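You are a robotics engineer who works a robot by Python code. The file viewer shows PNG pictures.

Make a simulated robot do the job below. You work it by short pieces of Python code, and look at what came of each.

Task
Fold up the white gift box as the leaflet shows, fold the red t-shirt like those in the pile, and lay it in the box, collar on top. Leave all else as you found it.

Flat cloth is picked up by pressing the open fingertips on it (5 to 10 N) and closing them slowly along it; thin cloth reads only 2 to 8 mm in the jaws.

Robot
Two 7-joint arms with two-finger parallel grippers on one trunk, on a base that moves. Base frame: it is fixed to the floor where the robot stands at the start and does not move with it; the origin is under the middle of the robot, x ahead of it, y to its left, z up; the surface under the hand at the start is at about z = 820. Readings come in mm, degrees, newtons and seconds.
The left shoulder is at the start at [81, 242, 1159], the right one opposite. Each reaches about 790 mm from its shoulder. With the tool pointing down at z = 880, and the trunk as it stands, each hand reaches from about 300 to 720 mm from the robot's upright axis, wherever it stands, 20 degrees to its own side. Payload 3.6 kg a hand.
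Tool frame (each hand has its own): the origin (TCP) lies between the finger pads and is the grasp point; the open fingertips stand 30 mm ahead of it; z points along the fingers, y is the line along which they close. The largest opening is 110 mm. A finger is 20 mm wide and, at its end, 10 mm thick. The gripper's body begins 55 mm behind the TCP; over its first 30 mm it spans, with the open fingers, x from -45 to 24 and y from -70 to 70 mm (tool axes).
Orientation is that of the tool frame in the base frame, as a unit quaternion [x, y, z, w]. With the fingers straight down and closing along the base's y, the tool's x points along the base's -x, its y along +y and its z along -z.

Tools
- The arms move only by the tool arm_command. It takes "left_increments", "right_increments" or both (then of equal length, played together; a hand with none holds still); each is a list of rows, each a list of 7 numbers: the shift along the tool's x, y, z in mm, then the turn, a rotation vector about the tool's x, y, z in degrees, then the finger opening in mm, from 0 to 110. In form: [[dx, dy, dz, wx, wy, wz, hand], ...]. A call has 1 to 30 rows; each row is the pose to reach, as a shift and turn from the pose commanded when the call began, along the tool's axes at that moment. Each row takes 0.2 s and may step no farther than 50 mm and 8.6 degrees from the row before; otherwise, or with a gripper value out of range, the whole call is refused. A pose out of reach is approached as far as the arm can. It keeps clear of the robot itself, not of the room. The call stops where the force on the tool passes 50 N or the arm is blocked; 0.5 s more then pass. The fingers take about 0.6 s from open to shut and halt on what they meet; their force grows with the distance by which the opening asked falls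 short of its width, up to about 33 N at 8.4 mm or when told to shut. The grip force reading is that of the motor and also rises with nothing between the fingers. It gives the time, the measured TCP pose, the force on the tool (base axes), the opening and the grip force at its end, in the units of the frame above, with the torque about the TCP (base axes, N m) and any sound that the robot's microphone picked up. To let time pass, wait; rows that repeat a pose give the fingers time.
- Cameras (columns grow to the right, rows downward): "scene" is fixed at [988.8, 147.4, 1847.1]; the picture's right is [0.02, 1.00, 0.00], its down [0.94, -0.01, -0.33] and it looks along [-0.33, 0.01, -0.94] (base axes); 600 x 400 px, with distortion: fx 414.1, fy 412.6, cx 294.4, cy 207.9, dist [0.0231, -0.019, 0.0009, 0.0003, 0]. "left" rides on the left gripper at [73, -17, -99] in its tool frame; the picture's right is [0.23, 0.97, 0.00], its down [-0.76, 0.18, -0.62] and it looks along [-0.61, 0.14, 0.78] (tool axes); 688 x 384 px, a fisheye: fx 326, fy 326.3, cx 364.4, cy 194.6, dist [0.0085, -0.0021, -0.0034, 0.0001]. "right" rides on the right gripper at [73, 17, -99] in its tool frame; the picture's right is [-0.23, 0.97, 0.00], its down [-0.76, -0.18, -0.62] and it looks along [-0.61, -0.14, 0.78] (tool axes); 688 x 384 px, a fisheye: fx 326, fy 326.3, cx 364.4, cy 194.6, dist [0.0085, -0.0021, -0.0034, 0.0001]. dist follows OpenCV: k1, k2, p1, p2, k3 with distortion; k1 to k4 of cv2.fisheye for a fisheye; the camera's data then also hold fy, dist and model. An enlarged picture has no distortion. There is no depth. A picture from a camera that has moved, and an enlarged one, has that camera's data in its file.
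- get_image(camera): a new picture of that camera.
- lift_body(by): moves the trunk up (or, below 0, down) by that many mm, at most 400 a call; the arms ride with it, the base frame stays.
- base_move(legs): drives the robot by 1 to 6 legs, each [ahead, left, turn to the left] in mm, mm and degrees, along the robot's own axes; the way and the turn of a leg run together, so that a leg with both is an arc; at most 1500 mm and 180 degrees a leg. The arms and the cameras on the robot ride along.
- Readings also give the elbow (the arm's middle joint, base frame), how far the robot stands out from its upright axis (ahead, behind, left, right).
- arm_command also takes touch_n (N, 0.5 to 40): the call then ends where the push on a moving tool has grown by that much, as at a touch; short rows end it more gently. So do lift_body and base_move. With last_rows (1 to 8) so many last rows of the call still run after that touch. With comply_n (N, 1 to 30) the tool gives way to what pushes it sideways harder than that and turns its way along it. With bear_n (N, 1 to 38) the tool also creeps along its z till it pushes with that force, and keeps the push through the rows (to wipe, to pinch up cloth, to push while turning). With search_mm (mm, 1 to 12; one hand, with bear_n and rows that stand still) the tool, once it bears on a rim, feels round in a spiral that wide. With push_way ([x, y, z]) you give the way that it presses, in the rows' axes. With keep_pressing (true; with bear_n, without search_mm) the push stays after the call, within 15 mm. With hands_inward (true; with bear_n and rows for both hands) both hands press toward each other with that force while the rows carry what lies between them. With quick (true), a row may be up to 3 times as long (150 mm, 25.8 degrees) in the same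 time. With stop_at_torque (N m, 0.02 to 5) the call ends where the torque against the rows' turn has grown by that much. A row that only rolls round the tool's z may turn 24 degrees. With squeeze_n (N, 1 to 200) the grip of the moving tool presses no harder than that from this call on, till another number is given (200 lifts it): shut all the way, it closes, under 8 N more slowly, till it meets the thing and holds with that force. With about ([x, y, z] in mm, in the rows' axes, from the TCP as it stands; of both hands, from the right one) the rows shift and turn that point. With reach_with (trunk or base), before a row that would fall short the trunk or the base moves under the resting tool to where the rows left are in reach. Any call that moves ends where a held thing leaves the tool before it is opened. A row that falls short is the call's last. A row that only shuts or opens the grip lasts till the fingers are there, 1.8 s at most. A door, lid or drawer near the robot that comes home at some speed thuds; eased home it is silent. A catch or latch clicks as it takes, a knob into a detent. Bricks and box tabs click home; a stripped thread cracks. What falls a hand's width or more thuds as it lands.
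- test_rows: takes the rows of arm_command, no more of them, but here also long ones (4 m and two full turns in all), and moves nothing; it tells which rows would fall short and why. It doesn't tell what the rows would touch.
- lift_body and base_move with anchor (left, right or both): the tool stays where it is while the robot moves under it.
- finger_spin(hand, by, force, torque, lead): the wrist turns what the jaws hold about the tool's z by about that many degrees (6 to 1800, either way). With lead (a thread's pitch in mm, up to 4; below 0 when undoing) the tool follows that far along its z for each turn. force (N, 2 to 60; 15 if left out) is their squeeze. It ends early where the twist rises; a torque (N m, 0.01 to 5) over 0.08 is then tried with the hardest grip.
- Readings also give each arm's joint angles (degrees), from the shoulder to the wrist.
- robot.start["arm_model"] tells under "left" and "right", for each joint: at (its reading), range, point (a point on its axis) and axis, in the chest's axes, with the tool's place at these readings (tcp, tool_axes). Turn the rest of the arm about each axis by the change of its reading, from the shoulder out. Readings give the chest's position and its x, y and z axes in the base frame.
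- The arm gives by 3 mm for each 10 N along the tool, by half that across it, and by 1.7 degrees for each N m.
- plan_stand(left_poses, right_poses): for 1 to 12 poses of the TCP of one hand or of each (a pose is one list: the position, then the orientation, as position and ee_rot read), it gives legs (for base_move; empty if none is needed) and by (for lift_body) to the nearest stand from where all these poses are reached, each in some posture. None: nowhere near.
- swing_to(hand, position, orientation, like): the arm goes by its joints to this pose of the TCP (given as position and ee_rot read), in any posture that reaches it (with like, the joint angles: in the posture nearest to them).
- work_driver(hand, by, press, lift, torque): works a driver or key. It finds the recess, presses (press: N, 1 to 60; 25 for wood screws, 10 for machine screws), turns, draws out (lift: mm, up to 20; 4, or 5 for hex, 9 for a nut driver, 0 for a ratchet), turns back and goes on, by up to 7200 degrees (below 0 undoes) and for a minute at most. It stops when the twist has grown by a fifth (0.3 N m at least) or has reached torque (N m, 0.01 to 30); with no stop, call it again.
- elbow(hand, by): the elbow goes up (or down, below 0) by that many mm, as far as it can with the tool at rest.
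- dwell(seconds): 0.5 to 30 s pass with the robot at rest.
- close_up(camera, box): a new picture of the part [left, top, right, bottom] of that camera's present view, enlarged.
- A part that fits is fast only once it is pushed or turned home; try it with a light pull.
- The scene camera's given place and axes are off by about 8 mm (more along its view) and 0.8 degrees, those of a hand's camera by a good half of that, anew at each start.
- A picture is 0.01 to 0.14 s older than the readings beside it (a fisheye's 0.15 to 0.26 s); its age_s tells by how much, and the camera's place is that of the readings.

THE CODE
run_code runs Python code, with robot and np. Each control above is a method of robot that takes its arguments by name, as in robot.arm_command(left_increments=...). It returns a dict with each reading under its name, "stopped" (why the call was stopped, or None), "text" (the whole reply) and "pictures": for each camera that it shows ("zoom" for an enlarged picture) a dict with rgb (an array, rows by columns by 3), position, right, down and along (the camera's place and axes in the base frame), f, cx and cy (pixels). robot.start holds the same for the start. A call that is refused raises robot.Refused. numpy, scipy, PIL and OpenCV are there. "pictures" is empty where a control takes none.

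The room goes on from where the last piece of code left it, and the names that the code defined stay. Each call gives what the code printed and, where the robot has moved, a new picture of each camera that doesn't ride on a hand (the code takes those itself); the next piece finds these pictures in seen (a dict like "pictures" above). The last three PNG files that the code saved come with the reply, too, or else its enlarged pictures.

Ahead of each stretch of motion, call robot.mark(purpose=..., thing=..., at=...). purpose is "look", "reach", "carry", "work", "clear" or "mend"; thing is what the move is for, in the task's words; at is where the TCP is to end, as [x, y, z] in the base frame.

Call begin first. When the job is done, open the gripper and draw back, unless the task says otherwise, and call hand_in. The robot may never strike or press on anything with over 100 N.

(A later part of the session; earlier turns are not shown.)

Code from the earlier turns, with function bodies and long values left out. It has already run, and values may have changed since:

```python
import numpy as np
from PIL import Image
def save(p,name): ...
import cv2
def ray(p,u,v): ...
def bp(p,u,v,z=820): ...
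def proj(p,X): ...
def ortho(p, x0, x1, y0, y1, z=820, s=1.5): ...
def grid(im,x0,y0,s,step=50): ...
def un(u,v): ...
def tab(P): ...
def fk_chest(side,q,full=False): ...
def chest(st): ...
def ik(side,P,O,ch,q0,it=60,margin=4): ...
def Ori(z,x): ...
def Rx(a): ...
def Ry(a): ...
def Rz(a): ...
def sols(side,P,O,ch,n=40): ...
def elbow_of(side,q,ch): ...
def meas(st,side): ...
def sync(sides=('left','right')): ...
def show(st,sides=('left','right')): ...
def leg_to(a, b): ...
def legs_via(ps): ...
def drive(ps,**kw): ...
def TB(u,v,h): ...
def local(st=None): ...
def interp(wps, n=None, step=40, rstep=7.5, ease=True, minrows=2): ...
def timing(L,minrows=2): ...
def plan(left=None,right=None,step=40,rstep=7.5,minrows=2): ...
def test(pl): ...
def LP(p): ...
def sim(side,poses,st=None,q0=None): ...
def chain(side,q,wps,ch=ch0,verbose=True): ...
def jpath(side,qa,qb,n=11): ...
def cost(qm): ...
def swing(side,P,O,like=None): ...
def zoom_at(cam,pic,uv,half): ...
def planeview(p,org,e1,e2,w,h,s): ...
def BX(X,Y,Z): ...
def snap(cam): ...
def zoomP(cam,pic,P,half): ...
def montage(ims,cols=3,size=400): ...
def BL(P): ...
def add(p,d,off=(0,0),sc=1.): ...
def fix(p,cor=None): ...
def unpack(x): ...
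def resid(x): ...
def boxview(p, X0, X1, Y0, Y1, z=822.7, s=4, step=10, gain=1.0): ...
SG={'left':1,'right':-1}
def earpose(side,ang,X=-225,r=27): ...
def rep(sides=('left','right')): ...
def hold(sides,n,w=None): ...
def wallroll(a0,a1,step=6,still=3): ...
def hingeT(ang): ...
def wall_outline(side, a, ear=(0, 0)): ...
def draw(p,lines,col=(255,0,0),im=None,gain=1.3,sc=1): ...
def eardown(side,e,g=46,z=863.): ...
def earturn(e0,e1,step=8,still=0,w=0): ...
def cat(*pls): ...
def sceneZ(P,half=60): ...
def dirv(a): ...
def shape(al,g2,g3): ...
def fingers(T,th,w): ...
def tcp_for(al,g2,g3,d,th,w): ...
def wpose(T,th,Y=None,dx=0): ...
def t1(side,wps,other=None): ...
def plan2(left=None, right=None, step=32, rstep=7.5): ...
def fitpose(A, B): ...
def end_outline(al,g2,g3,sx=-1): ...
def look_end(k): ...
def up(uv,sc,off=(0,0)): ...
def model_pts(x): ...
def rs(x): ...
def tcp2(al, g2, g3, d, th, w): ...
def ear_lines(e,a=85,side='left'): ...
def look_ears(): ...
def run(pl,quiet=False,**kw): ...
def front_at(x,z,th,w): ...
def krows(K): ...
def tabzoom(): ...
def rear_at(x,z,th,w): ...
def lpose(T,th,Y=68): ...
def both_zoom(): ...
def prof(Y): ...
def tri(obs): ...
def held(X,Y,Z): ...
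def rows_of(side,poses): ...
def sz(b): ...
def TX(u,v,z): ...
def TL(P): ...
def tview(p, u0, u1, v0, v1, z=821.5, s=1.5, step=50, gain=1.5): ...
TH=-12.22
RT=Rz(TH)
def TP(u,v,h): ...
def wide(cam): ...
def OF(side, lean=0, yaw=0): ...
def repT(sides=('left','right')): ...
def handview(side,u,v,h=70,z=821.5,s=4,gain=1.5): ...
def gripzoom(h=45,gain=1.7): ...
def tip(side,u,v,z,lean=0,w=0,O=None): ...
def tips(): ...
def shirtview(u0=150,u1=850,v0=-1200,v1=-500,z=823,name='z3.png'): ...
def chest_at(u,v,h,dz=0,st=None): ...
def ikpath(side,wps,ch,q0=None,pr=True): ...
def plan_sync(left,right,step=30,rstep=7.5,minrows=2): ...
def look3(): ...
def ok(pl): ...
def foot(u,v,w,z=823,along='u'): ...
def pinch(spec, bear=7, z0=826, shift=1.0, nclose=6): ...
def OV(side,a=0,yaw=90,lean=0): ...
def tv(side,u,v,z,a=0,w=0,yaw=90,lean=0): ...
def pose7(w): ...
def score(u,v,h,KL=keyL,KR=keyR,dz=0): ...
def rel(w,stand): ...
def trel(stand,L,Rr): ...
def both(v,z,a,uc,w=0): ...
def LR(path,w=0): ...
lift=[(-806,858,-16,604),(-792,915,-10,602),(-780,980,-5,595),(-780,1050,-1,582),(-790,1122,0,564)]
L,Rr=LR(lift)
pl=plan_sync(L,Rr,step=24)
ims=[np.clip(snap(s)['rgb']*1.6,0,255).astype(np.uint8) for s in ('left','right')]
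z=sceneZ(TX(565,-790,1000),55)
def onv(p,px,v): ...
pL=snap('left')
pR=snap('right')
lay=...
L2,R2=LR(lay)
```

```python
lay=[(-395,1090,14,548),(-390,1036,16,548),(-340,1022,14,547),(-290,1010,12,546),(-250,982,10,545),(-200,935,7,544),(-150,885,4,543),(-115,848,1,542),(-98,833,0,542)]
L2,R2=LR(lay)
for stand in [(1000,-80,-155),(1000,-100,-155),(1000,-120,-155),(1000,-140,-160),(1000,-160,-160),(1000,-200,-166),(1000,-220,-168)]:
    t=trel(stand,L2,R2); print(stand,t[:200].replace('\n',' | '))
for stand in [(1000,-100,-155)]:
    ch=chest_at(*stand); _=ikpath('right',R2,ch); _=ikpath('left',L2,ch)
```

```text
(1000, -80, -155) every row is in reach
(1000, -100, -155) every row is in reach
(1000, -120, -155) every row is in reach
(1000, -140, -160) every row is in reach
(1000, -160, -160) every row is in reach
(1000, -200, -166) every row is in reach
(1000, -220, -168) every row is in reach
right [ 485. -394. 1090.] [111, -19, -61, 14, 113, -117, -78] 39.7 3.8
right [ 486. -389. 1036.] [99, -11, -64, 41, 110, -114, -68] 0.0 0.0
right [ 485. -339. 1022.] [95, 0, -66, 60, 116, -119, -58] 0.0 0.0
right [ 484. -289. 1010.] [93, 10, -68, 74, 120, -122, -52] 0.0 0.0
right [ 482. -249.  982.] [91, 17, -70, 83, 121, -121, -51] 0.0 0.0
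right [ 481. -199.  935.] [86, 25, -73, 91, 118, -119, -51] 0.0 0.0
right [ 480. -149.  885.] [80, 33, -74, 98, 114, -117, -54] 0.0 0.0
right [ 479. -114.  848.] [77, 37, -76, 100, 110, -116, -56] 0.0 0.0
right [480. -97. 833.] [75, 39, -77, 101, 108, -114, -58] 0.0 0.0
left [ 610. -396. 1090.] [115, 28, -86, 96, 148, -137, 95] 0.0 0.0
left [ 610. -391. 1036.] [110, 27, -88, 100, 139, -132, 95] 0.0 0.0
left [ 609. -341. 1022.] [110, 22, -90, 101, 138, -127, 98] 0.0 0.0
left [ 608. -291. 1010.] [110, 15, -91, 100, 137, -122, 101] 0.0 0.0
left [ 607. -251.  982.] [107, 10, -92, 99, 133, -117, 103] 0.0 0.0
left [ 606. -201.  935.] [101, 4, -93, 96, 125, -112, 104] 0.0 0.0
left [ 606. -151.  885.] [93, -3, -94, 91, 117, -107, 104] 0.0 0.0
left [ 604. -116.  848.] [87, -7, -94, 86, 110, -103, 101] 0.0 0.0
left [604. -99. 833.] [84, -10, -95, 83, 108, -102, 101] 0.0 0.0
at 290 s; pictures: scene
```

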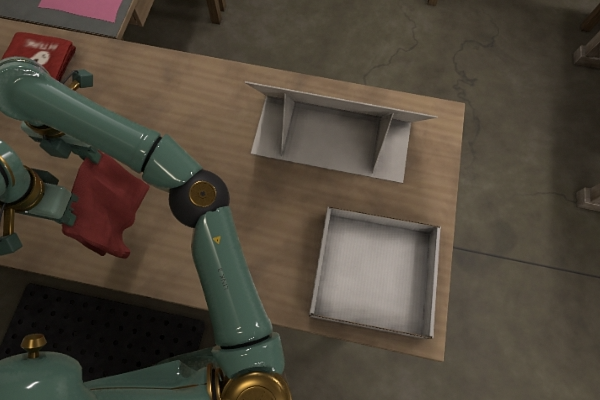

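```python
st=drive([TP(1004,-240,-155)]); print(tips()); b=st['robot x, y, heading']; print(TL(np.array([b[0],b[1],0])),b[2]-TH, st['chest axes']); repT()
for s in SG: print((RT.T@meas(st,s)[1]).round(3).T.tolist())
ims=[np.clip(snap(s)['rgb']*1.5,0,255).astype(np.uint8) for s in ('left','right')]
Image.fromarray(cv2.resize(np.vstack(ims),None,fx=1.5,fy=1.5,interpolation=cv2.INTER_CUBIC)).save('z1.png')
z=sceneZ(TX(550,-330,950),75); Image.fromarray(cv2.resize(np.clip(z['rgb']*1.5,0,255).astype(np.uint8),None,fx=1.6,fy=1.6,interpolation=cv2.INTER_CUBIC)).save('z2.png')
```

```text
[[-152.5, -352.1, 0.08]]
t 294.0 stopped: None | base [1249.7, 209.6, -167.1]
  left [833.2, 119.5, 1146.9] F [0.2, -0.3, 0.6] T [0.02, 0.01, 0.02] w 5.7 g 24.0 q [119, 10, -79, 91, 156, -129, 106]
  right [709.8, 144.2, 1145.8] F [0.6, -0.2, -0.9] T [0.05, 0.0, 0.01] w 6.7 g 28.8 q [114, 12, -77, 70, 153, -142, -39]
  >> stops so far: 1
{'left': array([ 614.042798  , -414.23089745, 1116.9010803 ]), 'right': array([ 488.25802406, -416.08473073, 1115.8024601 ])}
[1001.87451172 -238.21141059    0.        ] -154.88 [[-0.9601, -0.2193, -0.1733], [0.2226, -0.9749, 0.0003], [-0.169, -0.0383, 0.9849]]
   left table [ 613.9 -414.4 1146.9] cmd [ 613.9 -414.4 1146.9] rot err [ 0.  0. -0.] F [ 0.3 -0.3  0.6] w 5.7 g 24.0 elbow [ 777. -641. 1260.]
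   right table [ 488.1 -416.4 1145.8] cmd [ 488.1 -416.4 1145.8] rot err [-0.  0.  0.] F [ 0.6 -0.1 -0.9] w 6.7 g 28.8 elbow [ 536. -152. 1237.]
[[1.0, -0.003, 0.005], [-0.003, -1.0, -0.007], [0.005, 0.007, -1.0]]
[[-1.0, 0.005, -0.007], [0.005, 1.0, 0.011], [0.007, 0.011, -1.0]]
at 295 s; pictures: scene, z1.png, z2.png
```

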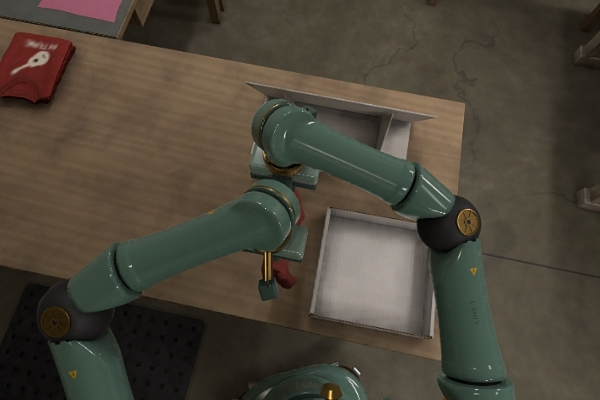

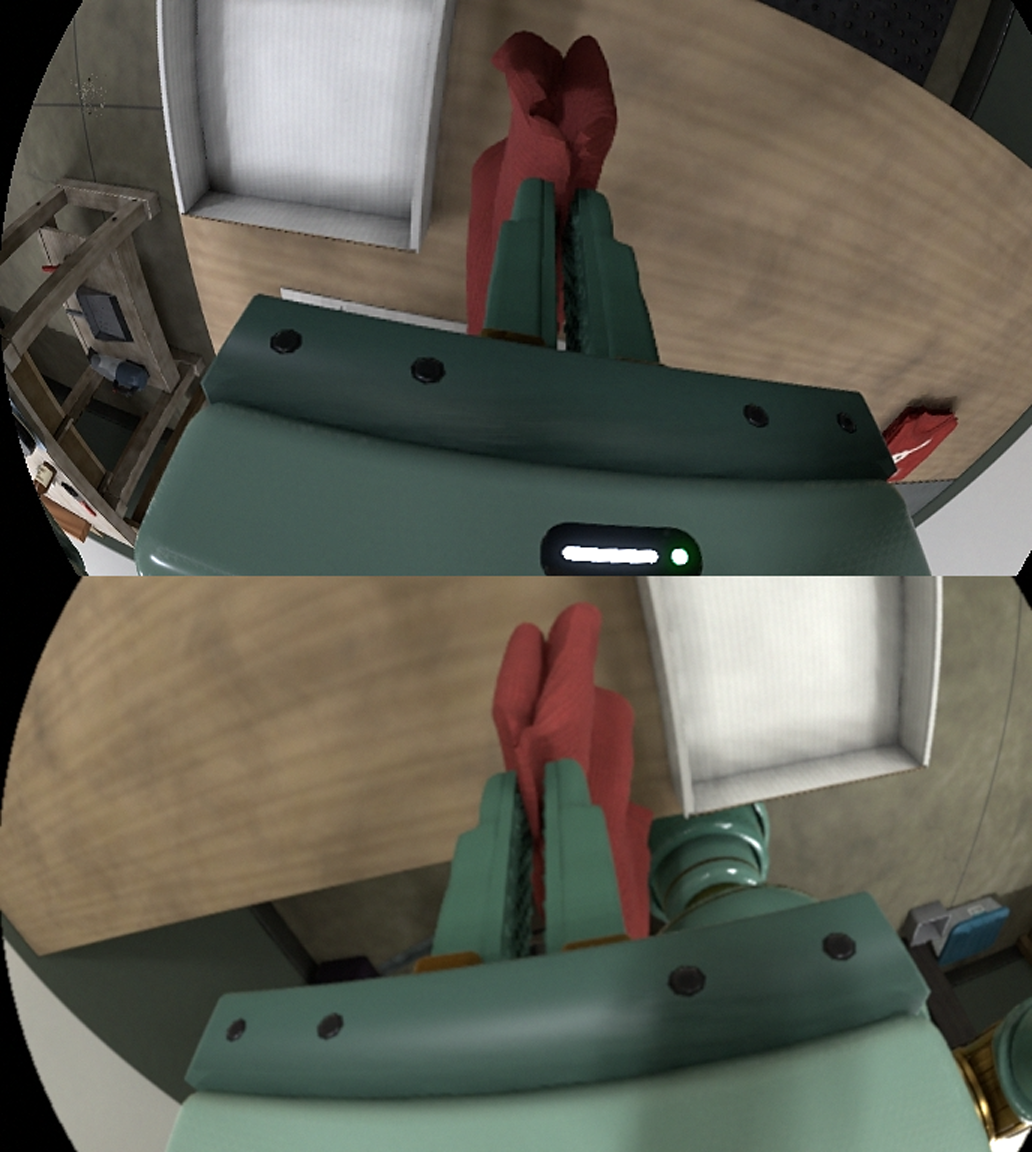

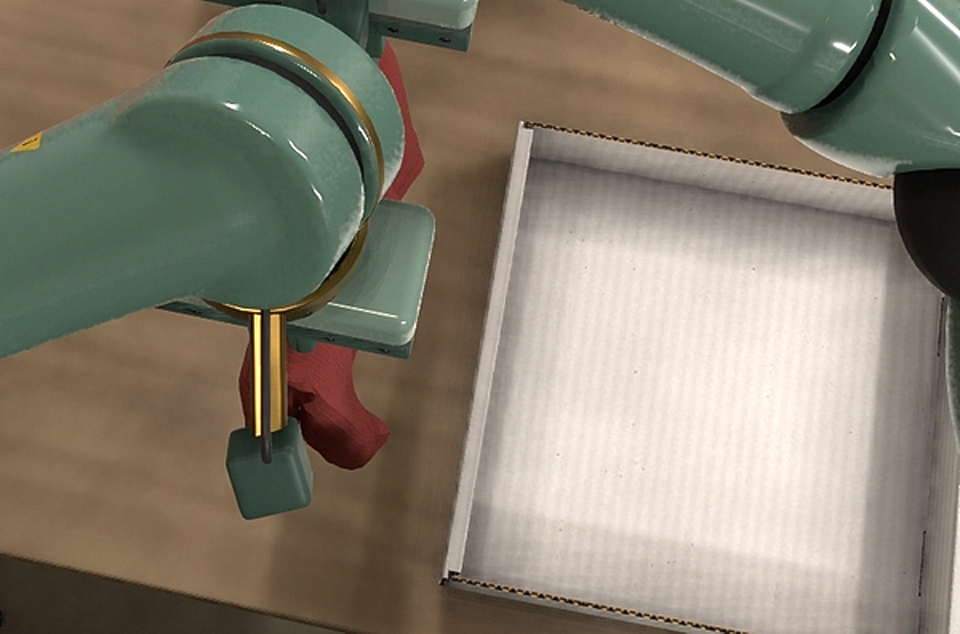

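```python
a=tview(wide('left'),380,700,-350,-30,z=875,s=2.5,step=20,gain=1.2); b=tview(wide('right'),380,700,-350,-30,z=875,s=2.5,step=20,gain=1.1)
Image.fromarray(np.hstack([a,b])).save('z1.png')
pL=snap('left'); pR=snap('right')
X,e=tri([(z,(388/1.6,432/1.6)),(pL,(491/1.5,58/1.5))]); print('hem near',TL(X).round(),e)
X,e=tri([(z,(424/1.6,162/1.6)),(pR,(632/1.5,(705-576)/1.5))]); print('hem far',TL(X).round(),e)
```

```text
hem near [ 606. -367.  873.] [np.float64(0.9), np.float64(0.9)]
hem far [ 499. -374. 1031.] [np.float64(0.6), np.float64(0.6)]
at 295 s; pictures: z1.png
```

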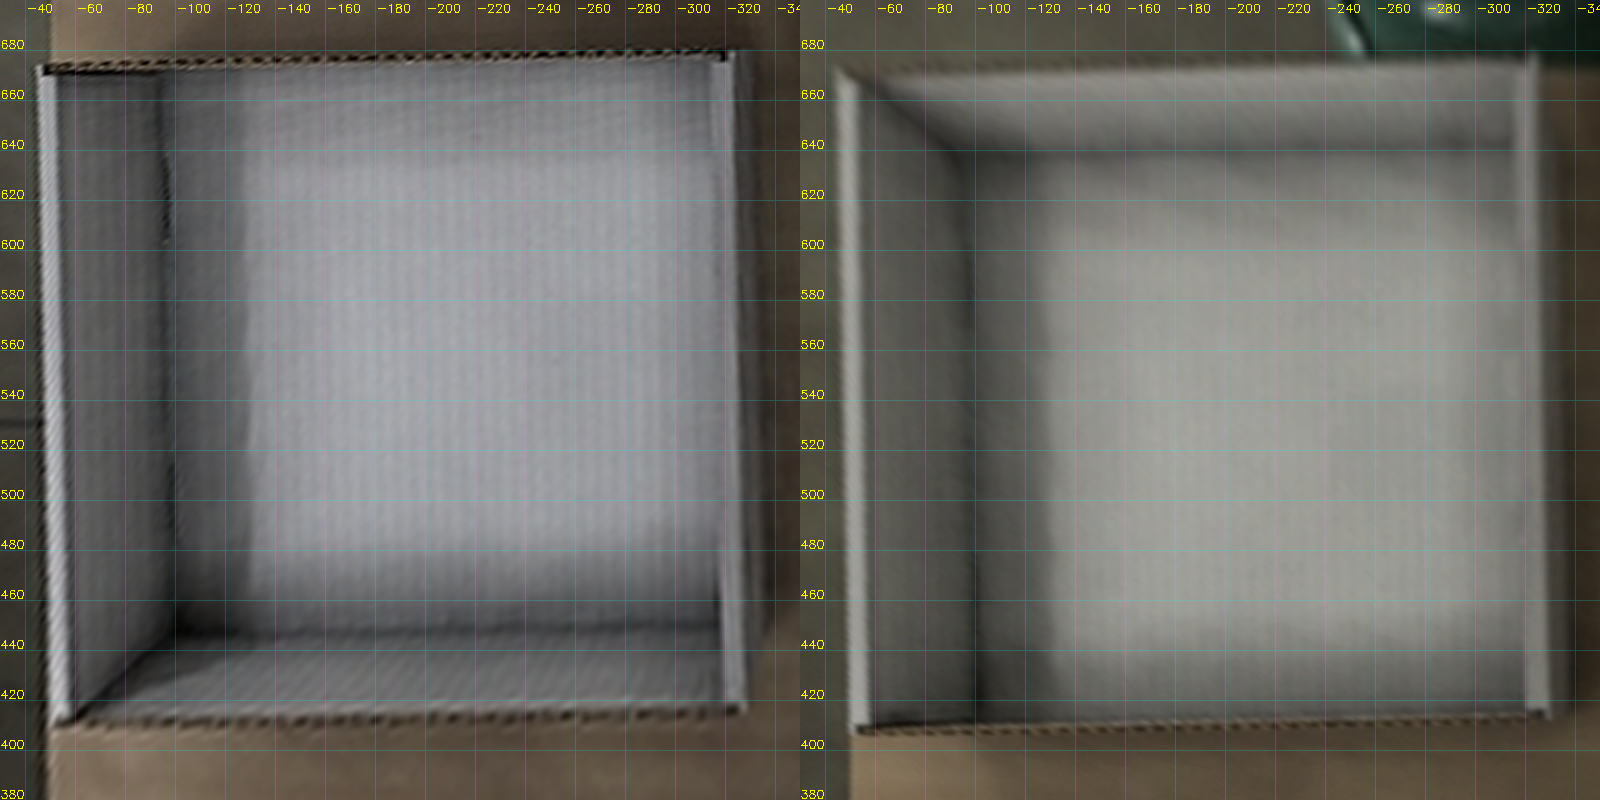

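```python
sync()
L,Rr=LR([(-412,1070,3,548),(-404,1024,7,546)]); pl=plan_sync(L,Rr,step=24)
if ok(pl):
    st=run(pl); print(tips())
    b=st['robot x, y, heading']; A=TL(np.array([b[0],b[1],0]))
    st=drive([TP(A[0],A[1]+112,b[2]-TH)]); print(tips()); b=st['robot x, y, heading']; print(TL(np.array([b[0],b[1],0])),b[2]-TH); repT()
def lookbox(P=None):
    ims=[np.clip(snap(s)['rgb']*1.3,0,255).astype(np.uint8) for s in ('left','right')]
    Image.fromarray(cv2.resize(np.vstack(ims),None,fx=1.5,fy=1.5,interpolation=cv2.INTER_CUBIC)).save('z1.png')
    z=sceneZ(TX(545,-220,870) if P is None else P,75); Image.fromarray(tview(z,380,700,-420,-20,z=875,s=2.5,step=20,gain=1.4)).save('z2.png')
lookbox()
```

```text
5 rows: every row is in reach
  resync left err 5.8 0.1
t 297.8 stopped: None | base [1249.6, 209.3, -167.1]
  left [836.3, 134.8, 1054.8] F [-0.7, -0.2, -0.1] T [0.05, -0.01, 0.0] w 5.8 g 23.4 q [112, 6, -86, 96, 143, -125, 110]
  right [710.8, 165.1, 1055.6] F [-0.1, -0.1, -0.1] T [0.07, -0.02, -0.04] w 6.6 g 29.0 q [96, 22, -68, 88, 132, -130, -43]
  >> left joints allow a turn about the tool's z of: [310.0, -110.0]
  >> right joints allow a turn about the tool's z of: [260.0, -150.0]
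  >> stops so far: 1
{'left': array([ 613.70250714, -402.49127919, 1025.02558468]), 'right': array([ 484.52723876, -399.51450993, 1025.83471542])}
[[-47.54573600427677, -101.40711507488822, 0.0]]
t 299.6 stopped: None | base [1282.6, 316.5, -167.4]
  left [859.5, 244.2, 1055.3] F [-1.9, 0.8, 0.0] T [0.02, -0.02, 0.02] w 5.8 g 23.6 q [112, 6, -86, 96, 143, -125, 110]
  right [734.7, 274.1, 1055.2] F [0.3, -0.1, 0.2] T [0.04, 0.02, 0.02] w 6.6 g 28.8 q [96, 22, -68, 88, 133, -130, -43]
  >> stops so far: 1
{'left': array([ 613.22058644, -290.65940648, 1025.52558468]), 'right': array([ 484.81412389, -287.92540788, 1025.43471542])}
[1011.401974   -126.76973319    0.        ] -155.18
   left table [ 613.2 -287.  1055.3] cmd [ 613.2 -287.  1055.3] rot err [0. 0. 0.] F [-2.   0.4  0. ] w 5.8 g 23.6 elbow [ 756. -512. 1220.]
   right table [ 484.9 -284.2 1055.2] cmd [ 484.9 -284.2 1055.2] rot err [-0. -0. -0.] F [ 0.3 -0.   0.2] w 6.6 g 28.8 elbow [ 517.   10. 1143.]
at 300 s; pictures: scene, z1.png, z2.png
```

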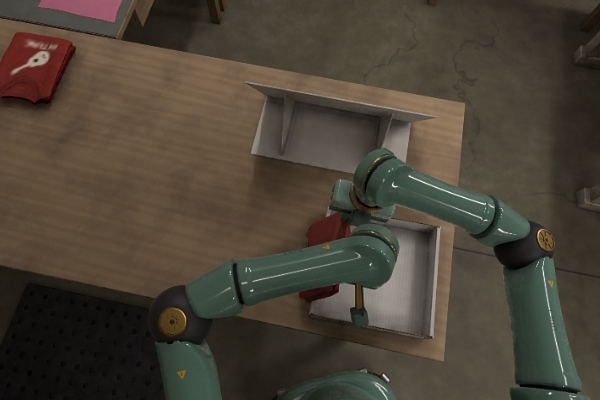

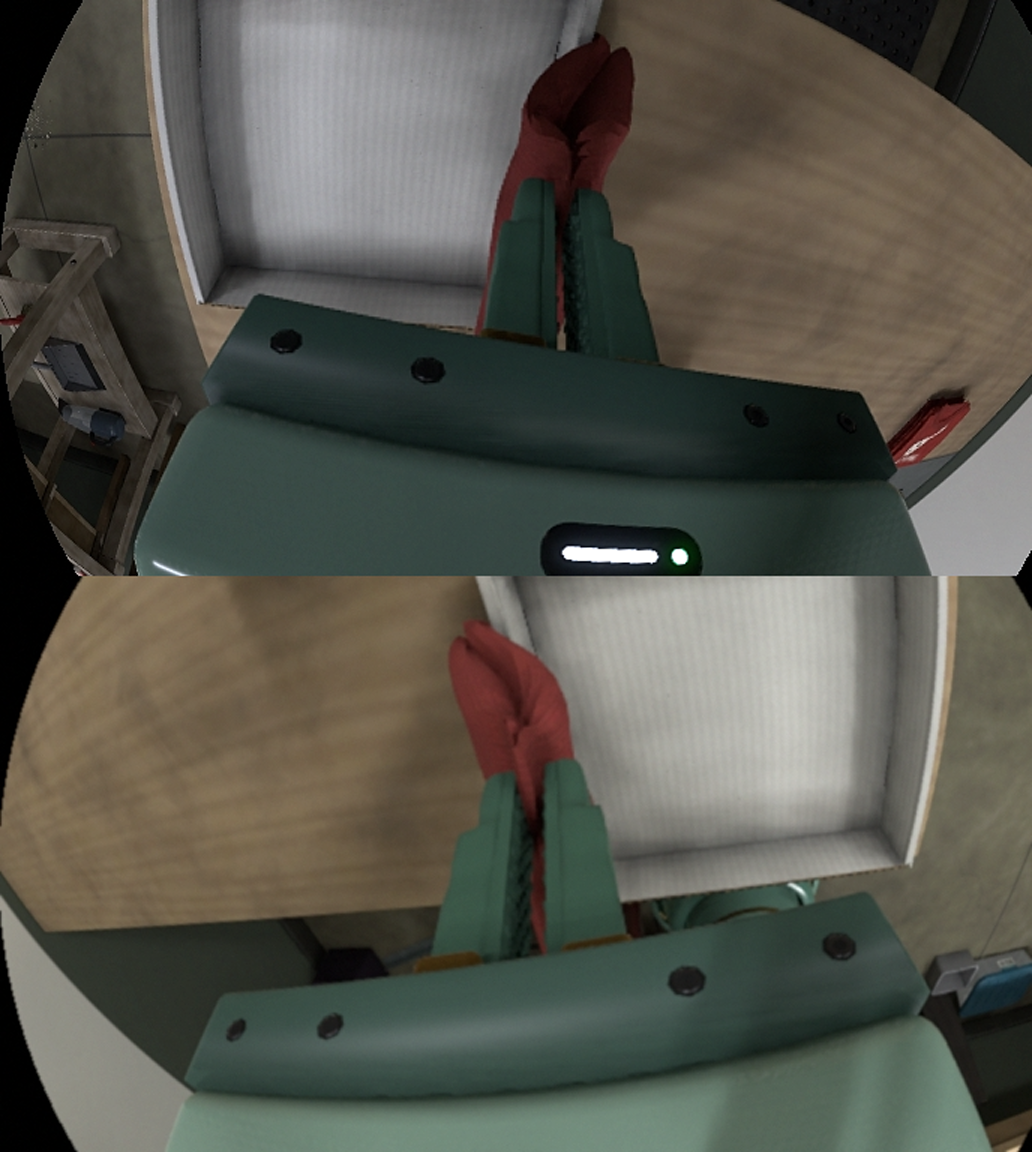

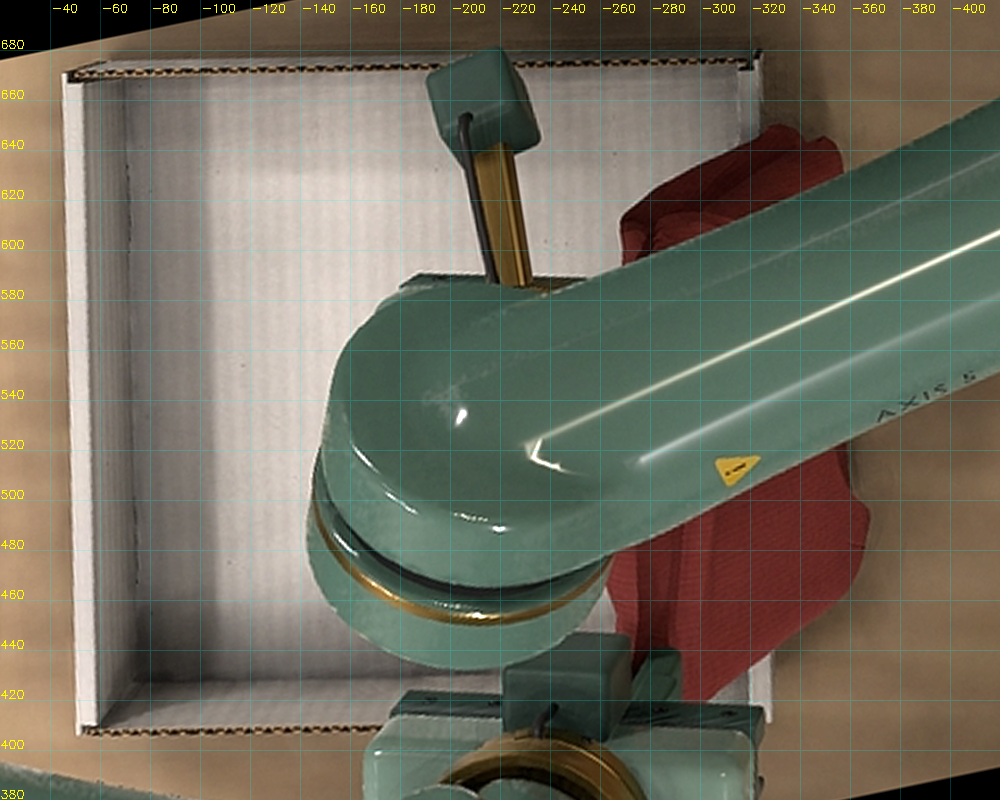

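```python
sync()
L,Rr=LR([(-250,990,9,546),(-200,940,9,544),(-150,892,6,543)]); pl=plan_sync(L,Rr,step=18)
if ok(pl):
    st=run(pl); print(tips()); repT()
lookbox()
```

```text
12 rows: every row is in reach
t 303.1 stopped: None | base [1282.6, 316.1, -167.4]
  left [881.9, 382.3, 921.8] F [0.4, -0.6, 0.6] T [0.0, -0.01, -0.02] w 5.7 g 23.3 q [95, -18, -93, 80, 121, -115, 111]
  right [759.0, 410.6, 922.3] F [-0.3, 0.0, -0.4] T [0.02, -0.01, 0.01] w 6.6 g 28.3 q [71, 46, -60, 110, 116, -121, -56]
  >> left joints allow a turn about the tool's z of: [300.0, -80.0]
  >> right joints allow a turn about the tool's z of: [240.0, -140.0]
  >> stops so far: 1
{'left': array([ 605.95083505, -150.45770943,  891.96944527]), 'right': array([ 479.9708007, -148.8592702,  892.4751268])}
   left table [ 605.9 -147.3  921.8] cmd [ 605.5 -147.9  921.8] rot err [-0.1 -0.2 -0.1] F [ 0.5 -0.5  0.6] w 5.7 g 23.3 elbow [ 720. -390. 1125.]
   right table [ 479.7 -145.6  922.3] cmd [ 480.5 -145.9  921.8] rot err [-0.2 -0.4 -0.1] F [-0.3 -0.1 -0.4] w 6.6 g 28.3 elbow [ 546.  152. 1051.]
at 303 s; pictures: scene, z1.png, z2.png
```

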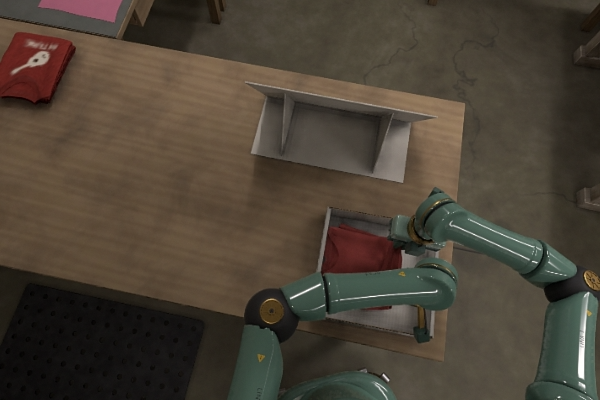

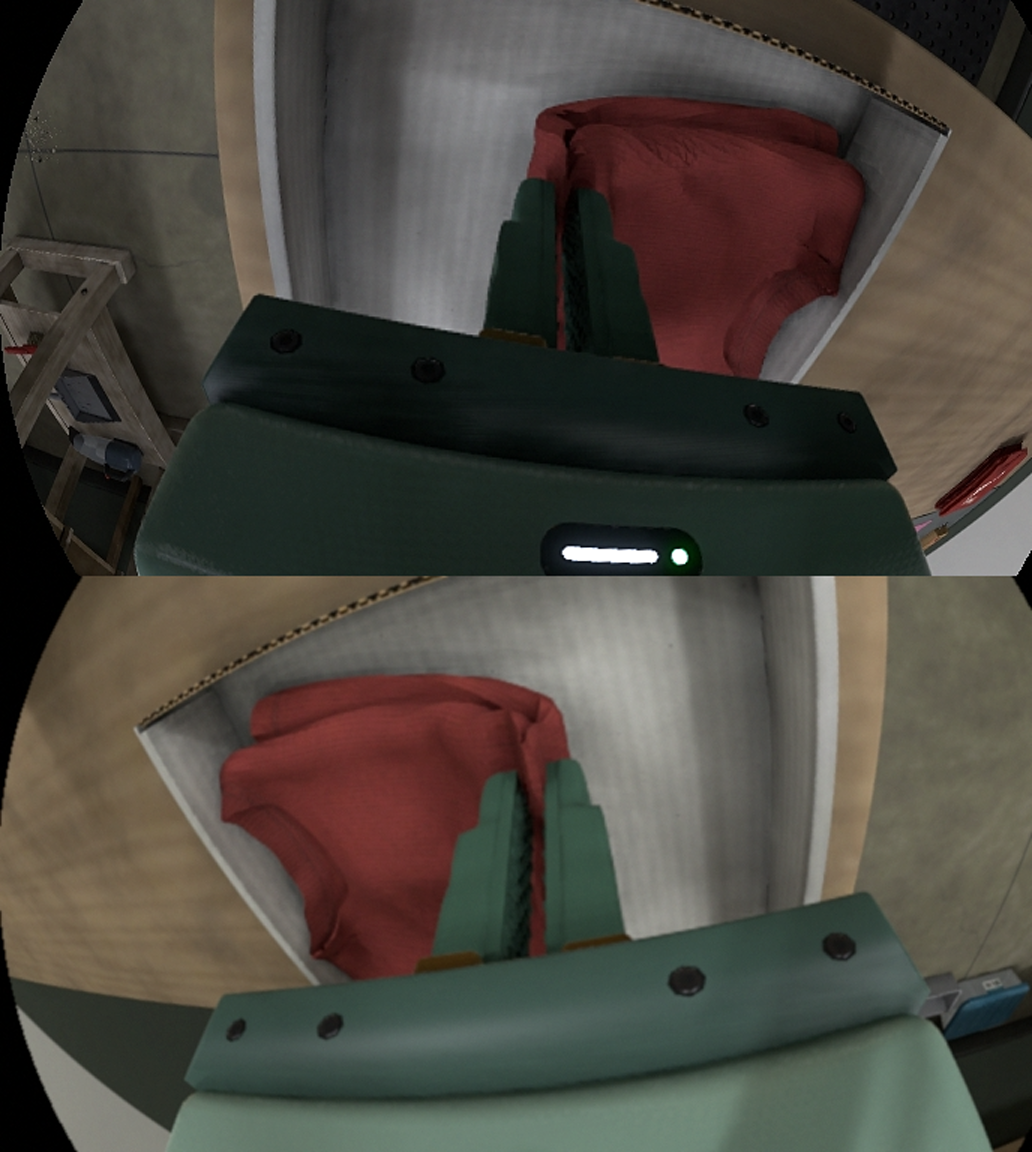

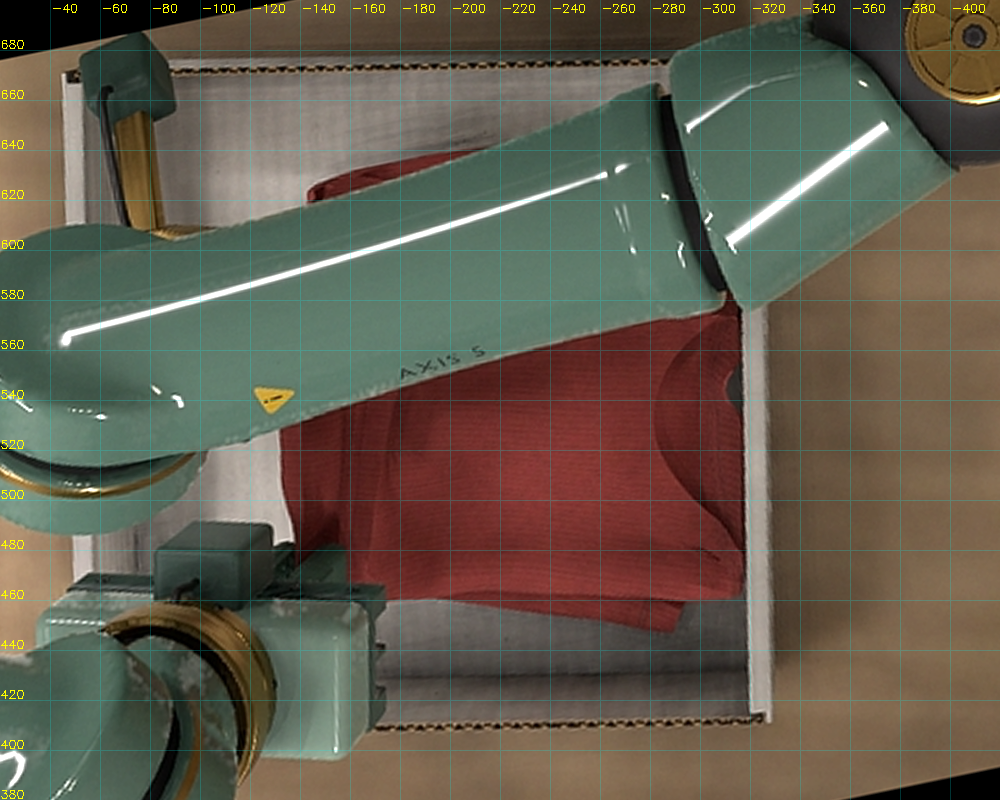

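```python
for aa in (0,-4,-8):
    L,Rr=LR([(-120,866,aa/2+2,542.5),(-102,848,aa,542),(-97,838,aa,542)]); pl=plan_sync(L,Rr,step=14)
    if ok(pl): break
else: pl=None
if pl:
    st=run(pl); print(aa,tips()); repT()
lookbox()
```

```text
7 rows: every row is in reach
t 305.0 stopped: None | base [1282.5, 316.1, -167.4]
  left [891.0, 431.6, 870.6] F [-0.4, -1.7, 3.3] T [-0.07, 0.04, -0.03] w 5.8 g 23.8 q [84, -24, -93, 71, 110, -107, 105]
  right [771.2, 460.2, 870.0] F [-0.1, -0.7, 2.1] T [-0.03, 0.03, -0.01] w 6.7 g 28.6 q [64, 51, -62, 111, 110, -120, -60]
  >> left joints allow a turn about the tool's z of: [280.0, -70.0]
  >> right joints allow a turn about the tool's z of: [240.0, -130.0]
  >> stops so far: 1
0 {'left': array([604.26533447, -97.29188181, 840.60030028]), 'right': array([481.2859637 , -94.49951052, 840.00030002])}
   left table [604.3 -97.2 870.6] cmd [604.5 -98.  868. ] rot err [-0.2  0.1  0.2] F [-0.  -1.7  3.3] w 5.8 g 23.8 elbow [ 728. -356. 1075.]
   right table [481.2 -94.6 870. ] cmd [479.5 -96.  868. ] rot err [ 0.1 -0.2 -0.3] F [ 0.1 -0.7  2.1] w 6.7 g 28.6 elbow [ 563.  182. 1039.]
at 305 s; pictures: scene, z1.png, z2.png
```

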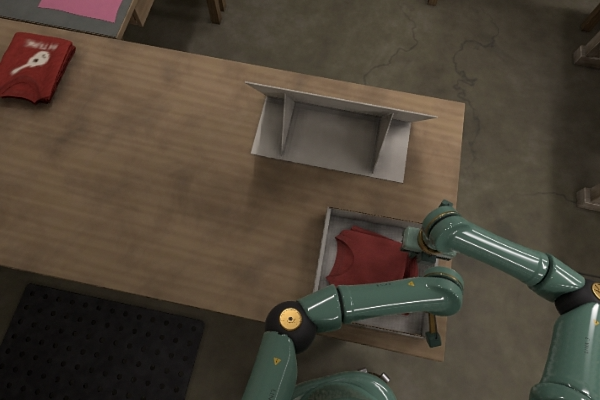

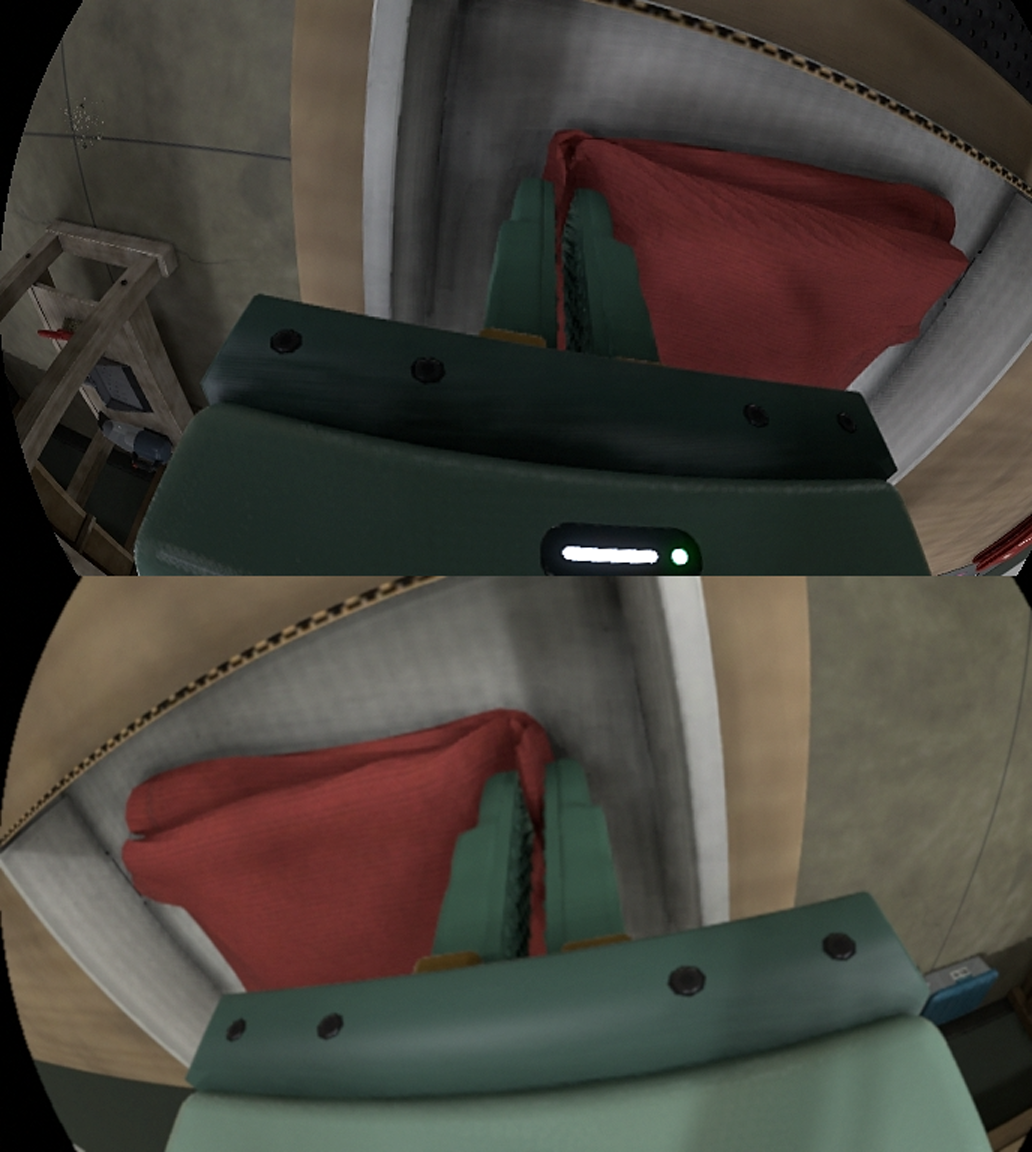

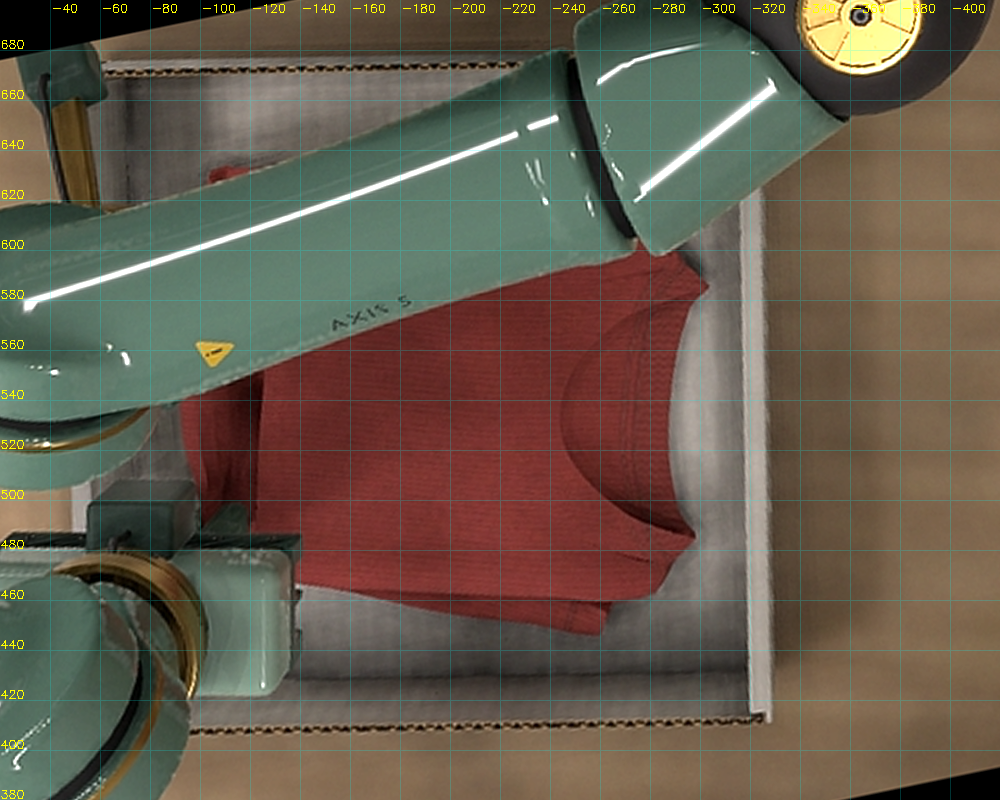

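```python
sync(); T=tips()
pl={s:[tv(s,T[s][0],T[s][1],T[s][2]+dz,a,w) for dz,a,w in ((1,0,18),(2,0,24),(4,0,24),(14,-1,24),(30,-2,24),(52,-3,28),(78,-3,34),(100,-3,40),(110,-3,40))] for s in SG}
if ok(pl):
    robot.mark(purpose='clear',thing='red t-shirt in the gift box',at=pl['left'][-1][0].tolist())
    st=run(pl); print(tips()); repT()
lookbox()
a=tview(wide('left'),400,690,-330,-40,z=838,s=2.7,step=20,gain=1.7); b=tview(wide('right'),400,690,-330,-40,z=838,s=2.7,step=20,gain=1.5)
Image.fromarray(np.hstack([a,b])).save('z3.png')
```

```text
9 rows: every row is in reach
t 307.2 stopped: None | base [1282.6, 316.2, -167.4]
  left [889.3, 428.5, 979.4] F [0.0, -0.1, 0.1] T [0.0, 0.01, 0.0] w 40.3 g 0.1 q [97, -21, -84, 76, 124, -114, 110]
  right [770.6, 458.5, 979.2] F [-0.7, 0.6, -0.7] T [0.01, -0.03, 0.02] w 40.5 g 0.0 q [86, 52, -69, 113, 134, -133, -47]
  >> left joints allow a turn about the tool's z of: [290.0, -80.0]
  >> right joints allow a turn about the tool's z of: [250.0, -140.0]
  >> stops so far: 1
{'left': array([603.36586537, -98.86036005, 949.44799654]), 'right': array([480.7845544 , -94.86911151, 949.23751178])}
   left table [ 603.3 -100.6  979.4] cmd [604.3 -98.9 980.6] rot err [ 0.2 -0.1  0. ] F [ 0.  -0.1  0.1] w 40.3 g 0.1 elbow [ 719. -374. 1141.]
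   right table [480.9 -96.4 979.2] cmd [481.3 -96.1 980. ] rot err [-0.2  0.3  0.2] F [-0.8  0.4 -0.7] w 40.5 g 0.0 elbow [ 540.  169. 1108.]
at 307 s; pictures: scene, z1.png, z2.png, z3.png
```

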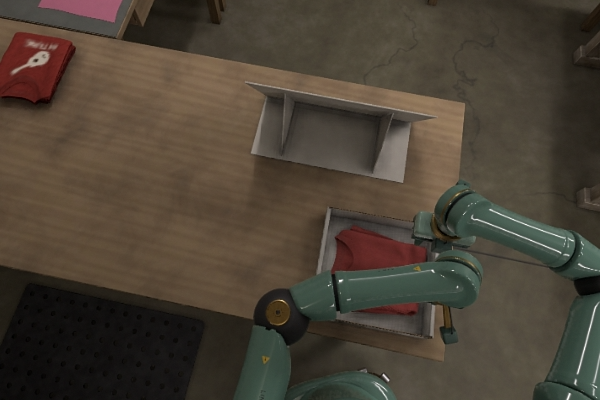

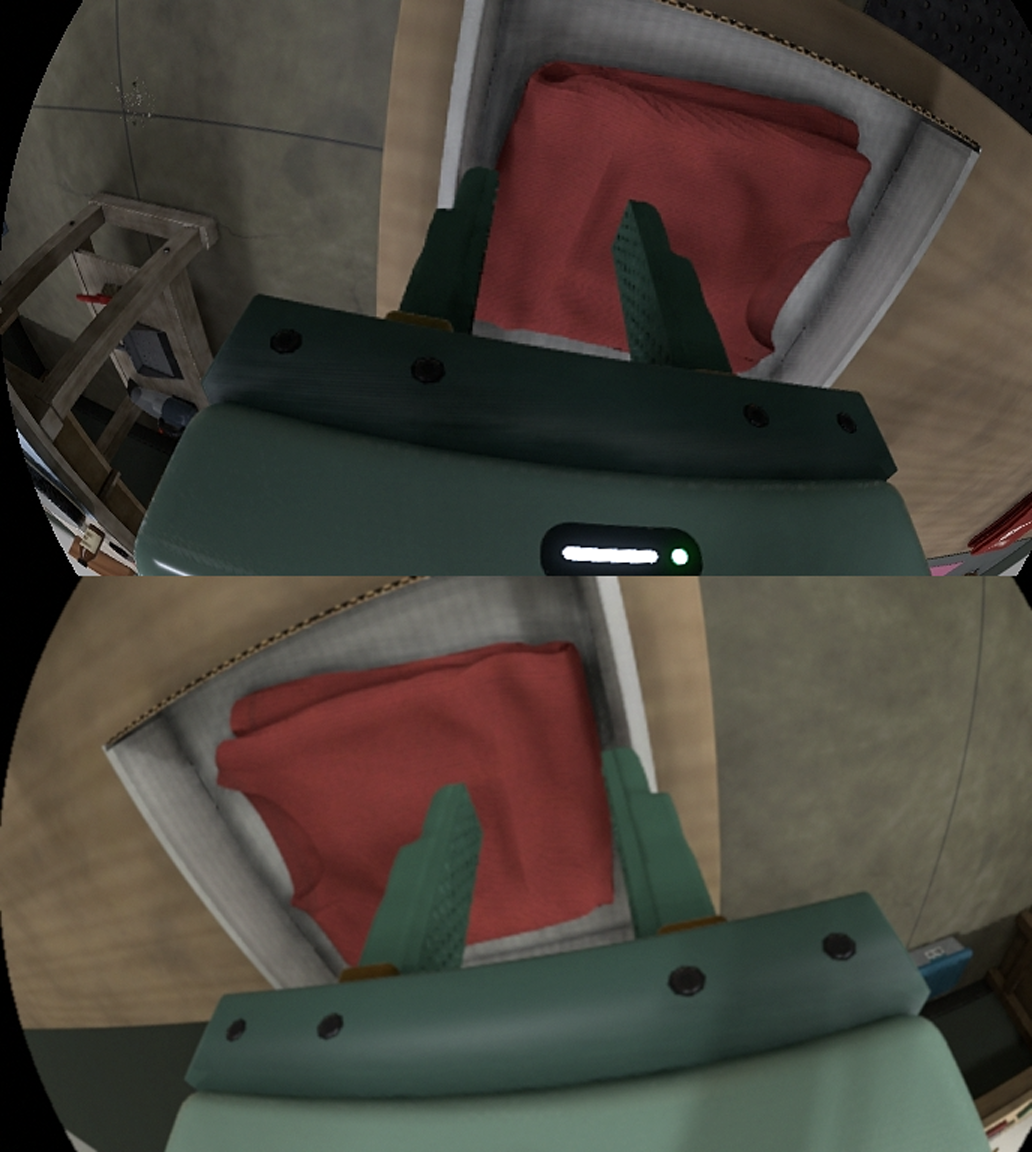

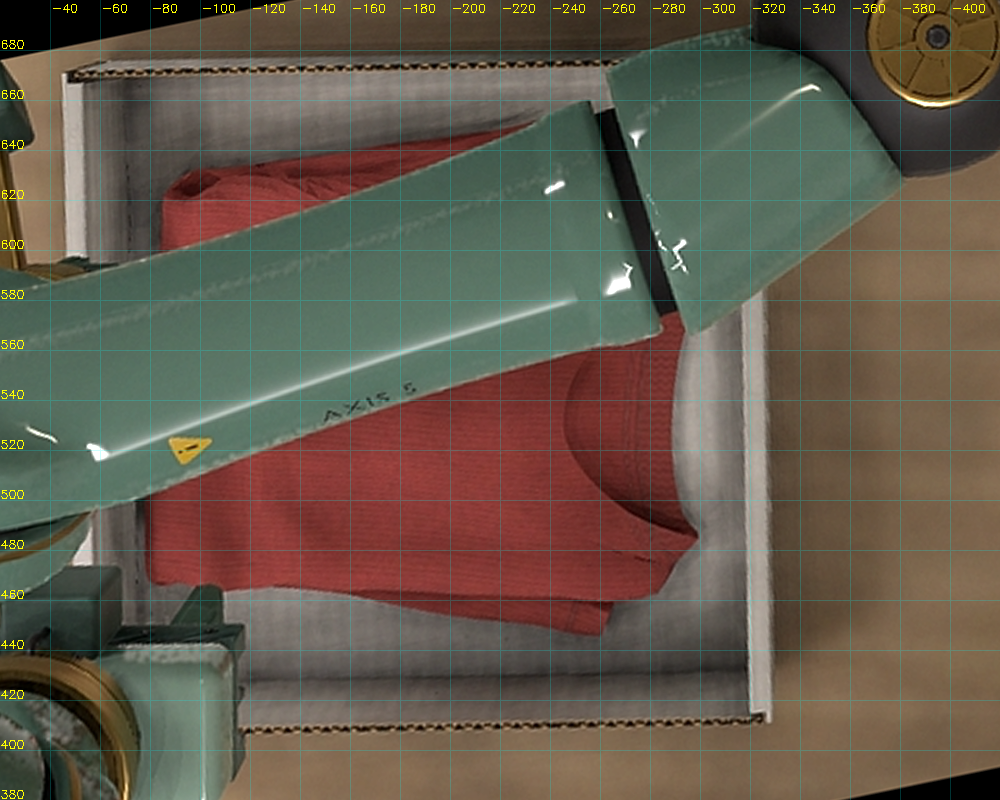

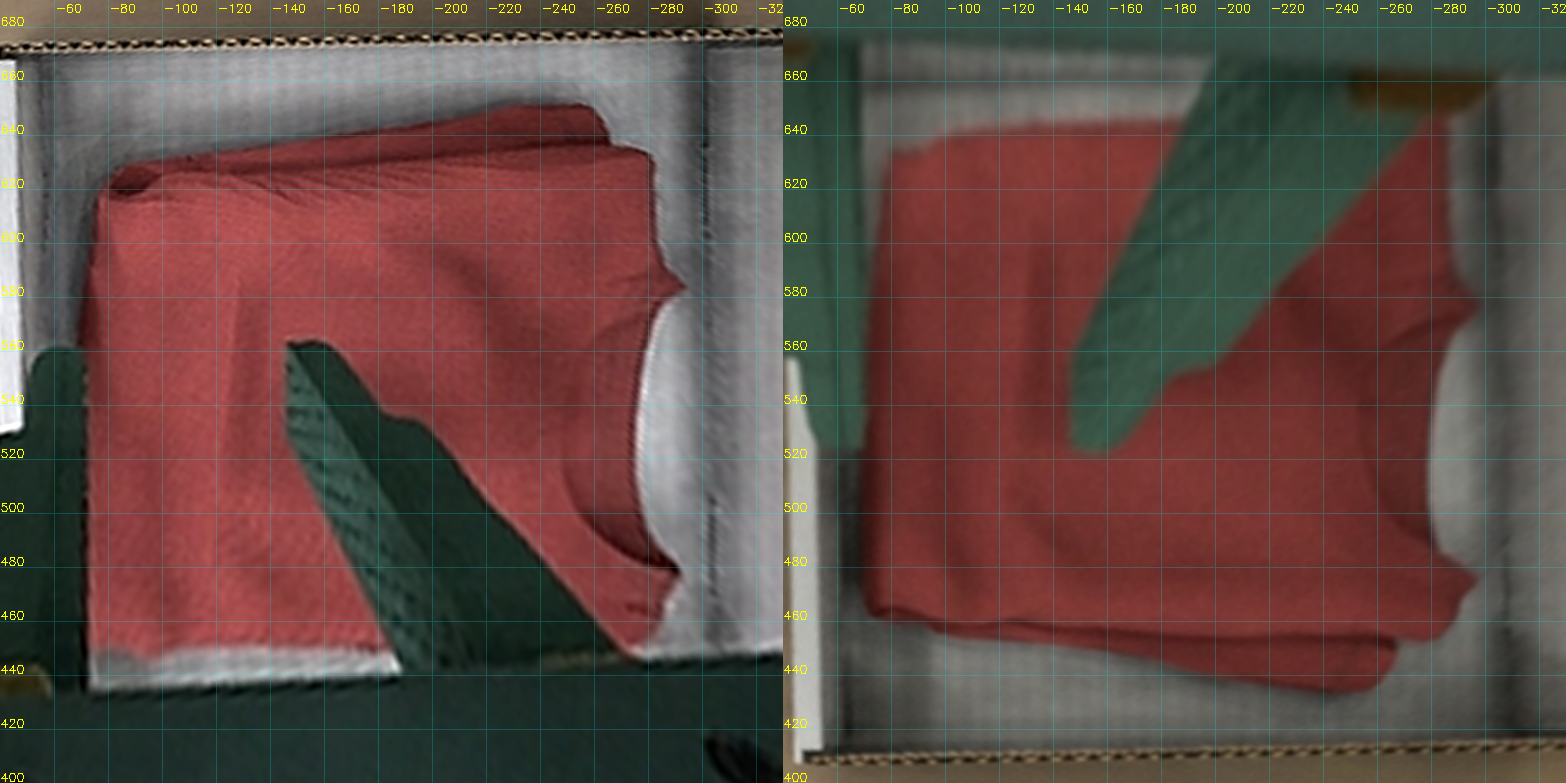

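```python
pL=snap('left'); pR=snap('right')
zl=zoomP('left',pL,TX(640,-200,830),95); zr=zoomP('right',pR,TX(445,-200,830),95)
Image.fromarray(np.hstack([np.clip(zl['rgb']*2.0,0,255).astype(np.uint8),np.clip(zr['rgb']*1.7,0,255).astype(np.uint8)])).save('z1.png')
a=tview(zl,600,690,-320,-80,z=826,s=5,step=10,gain=2.0); b=tview(zr,400,490,-320,-80,z=826,s=5,step=10,gain=1.7)
Image.fromarray(np.vstack([a,b])).save('z2.png')
z=sceneZ(TX(500,-220,830),40); Image.fromarray(tview(z,400,580,-320,-80,z=826,s=5,step=10,gain=1.7)).save('z3.png')
```

```text
at 307 s; pictures: z1.png, z2.png, z3.png
```

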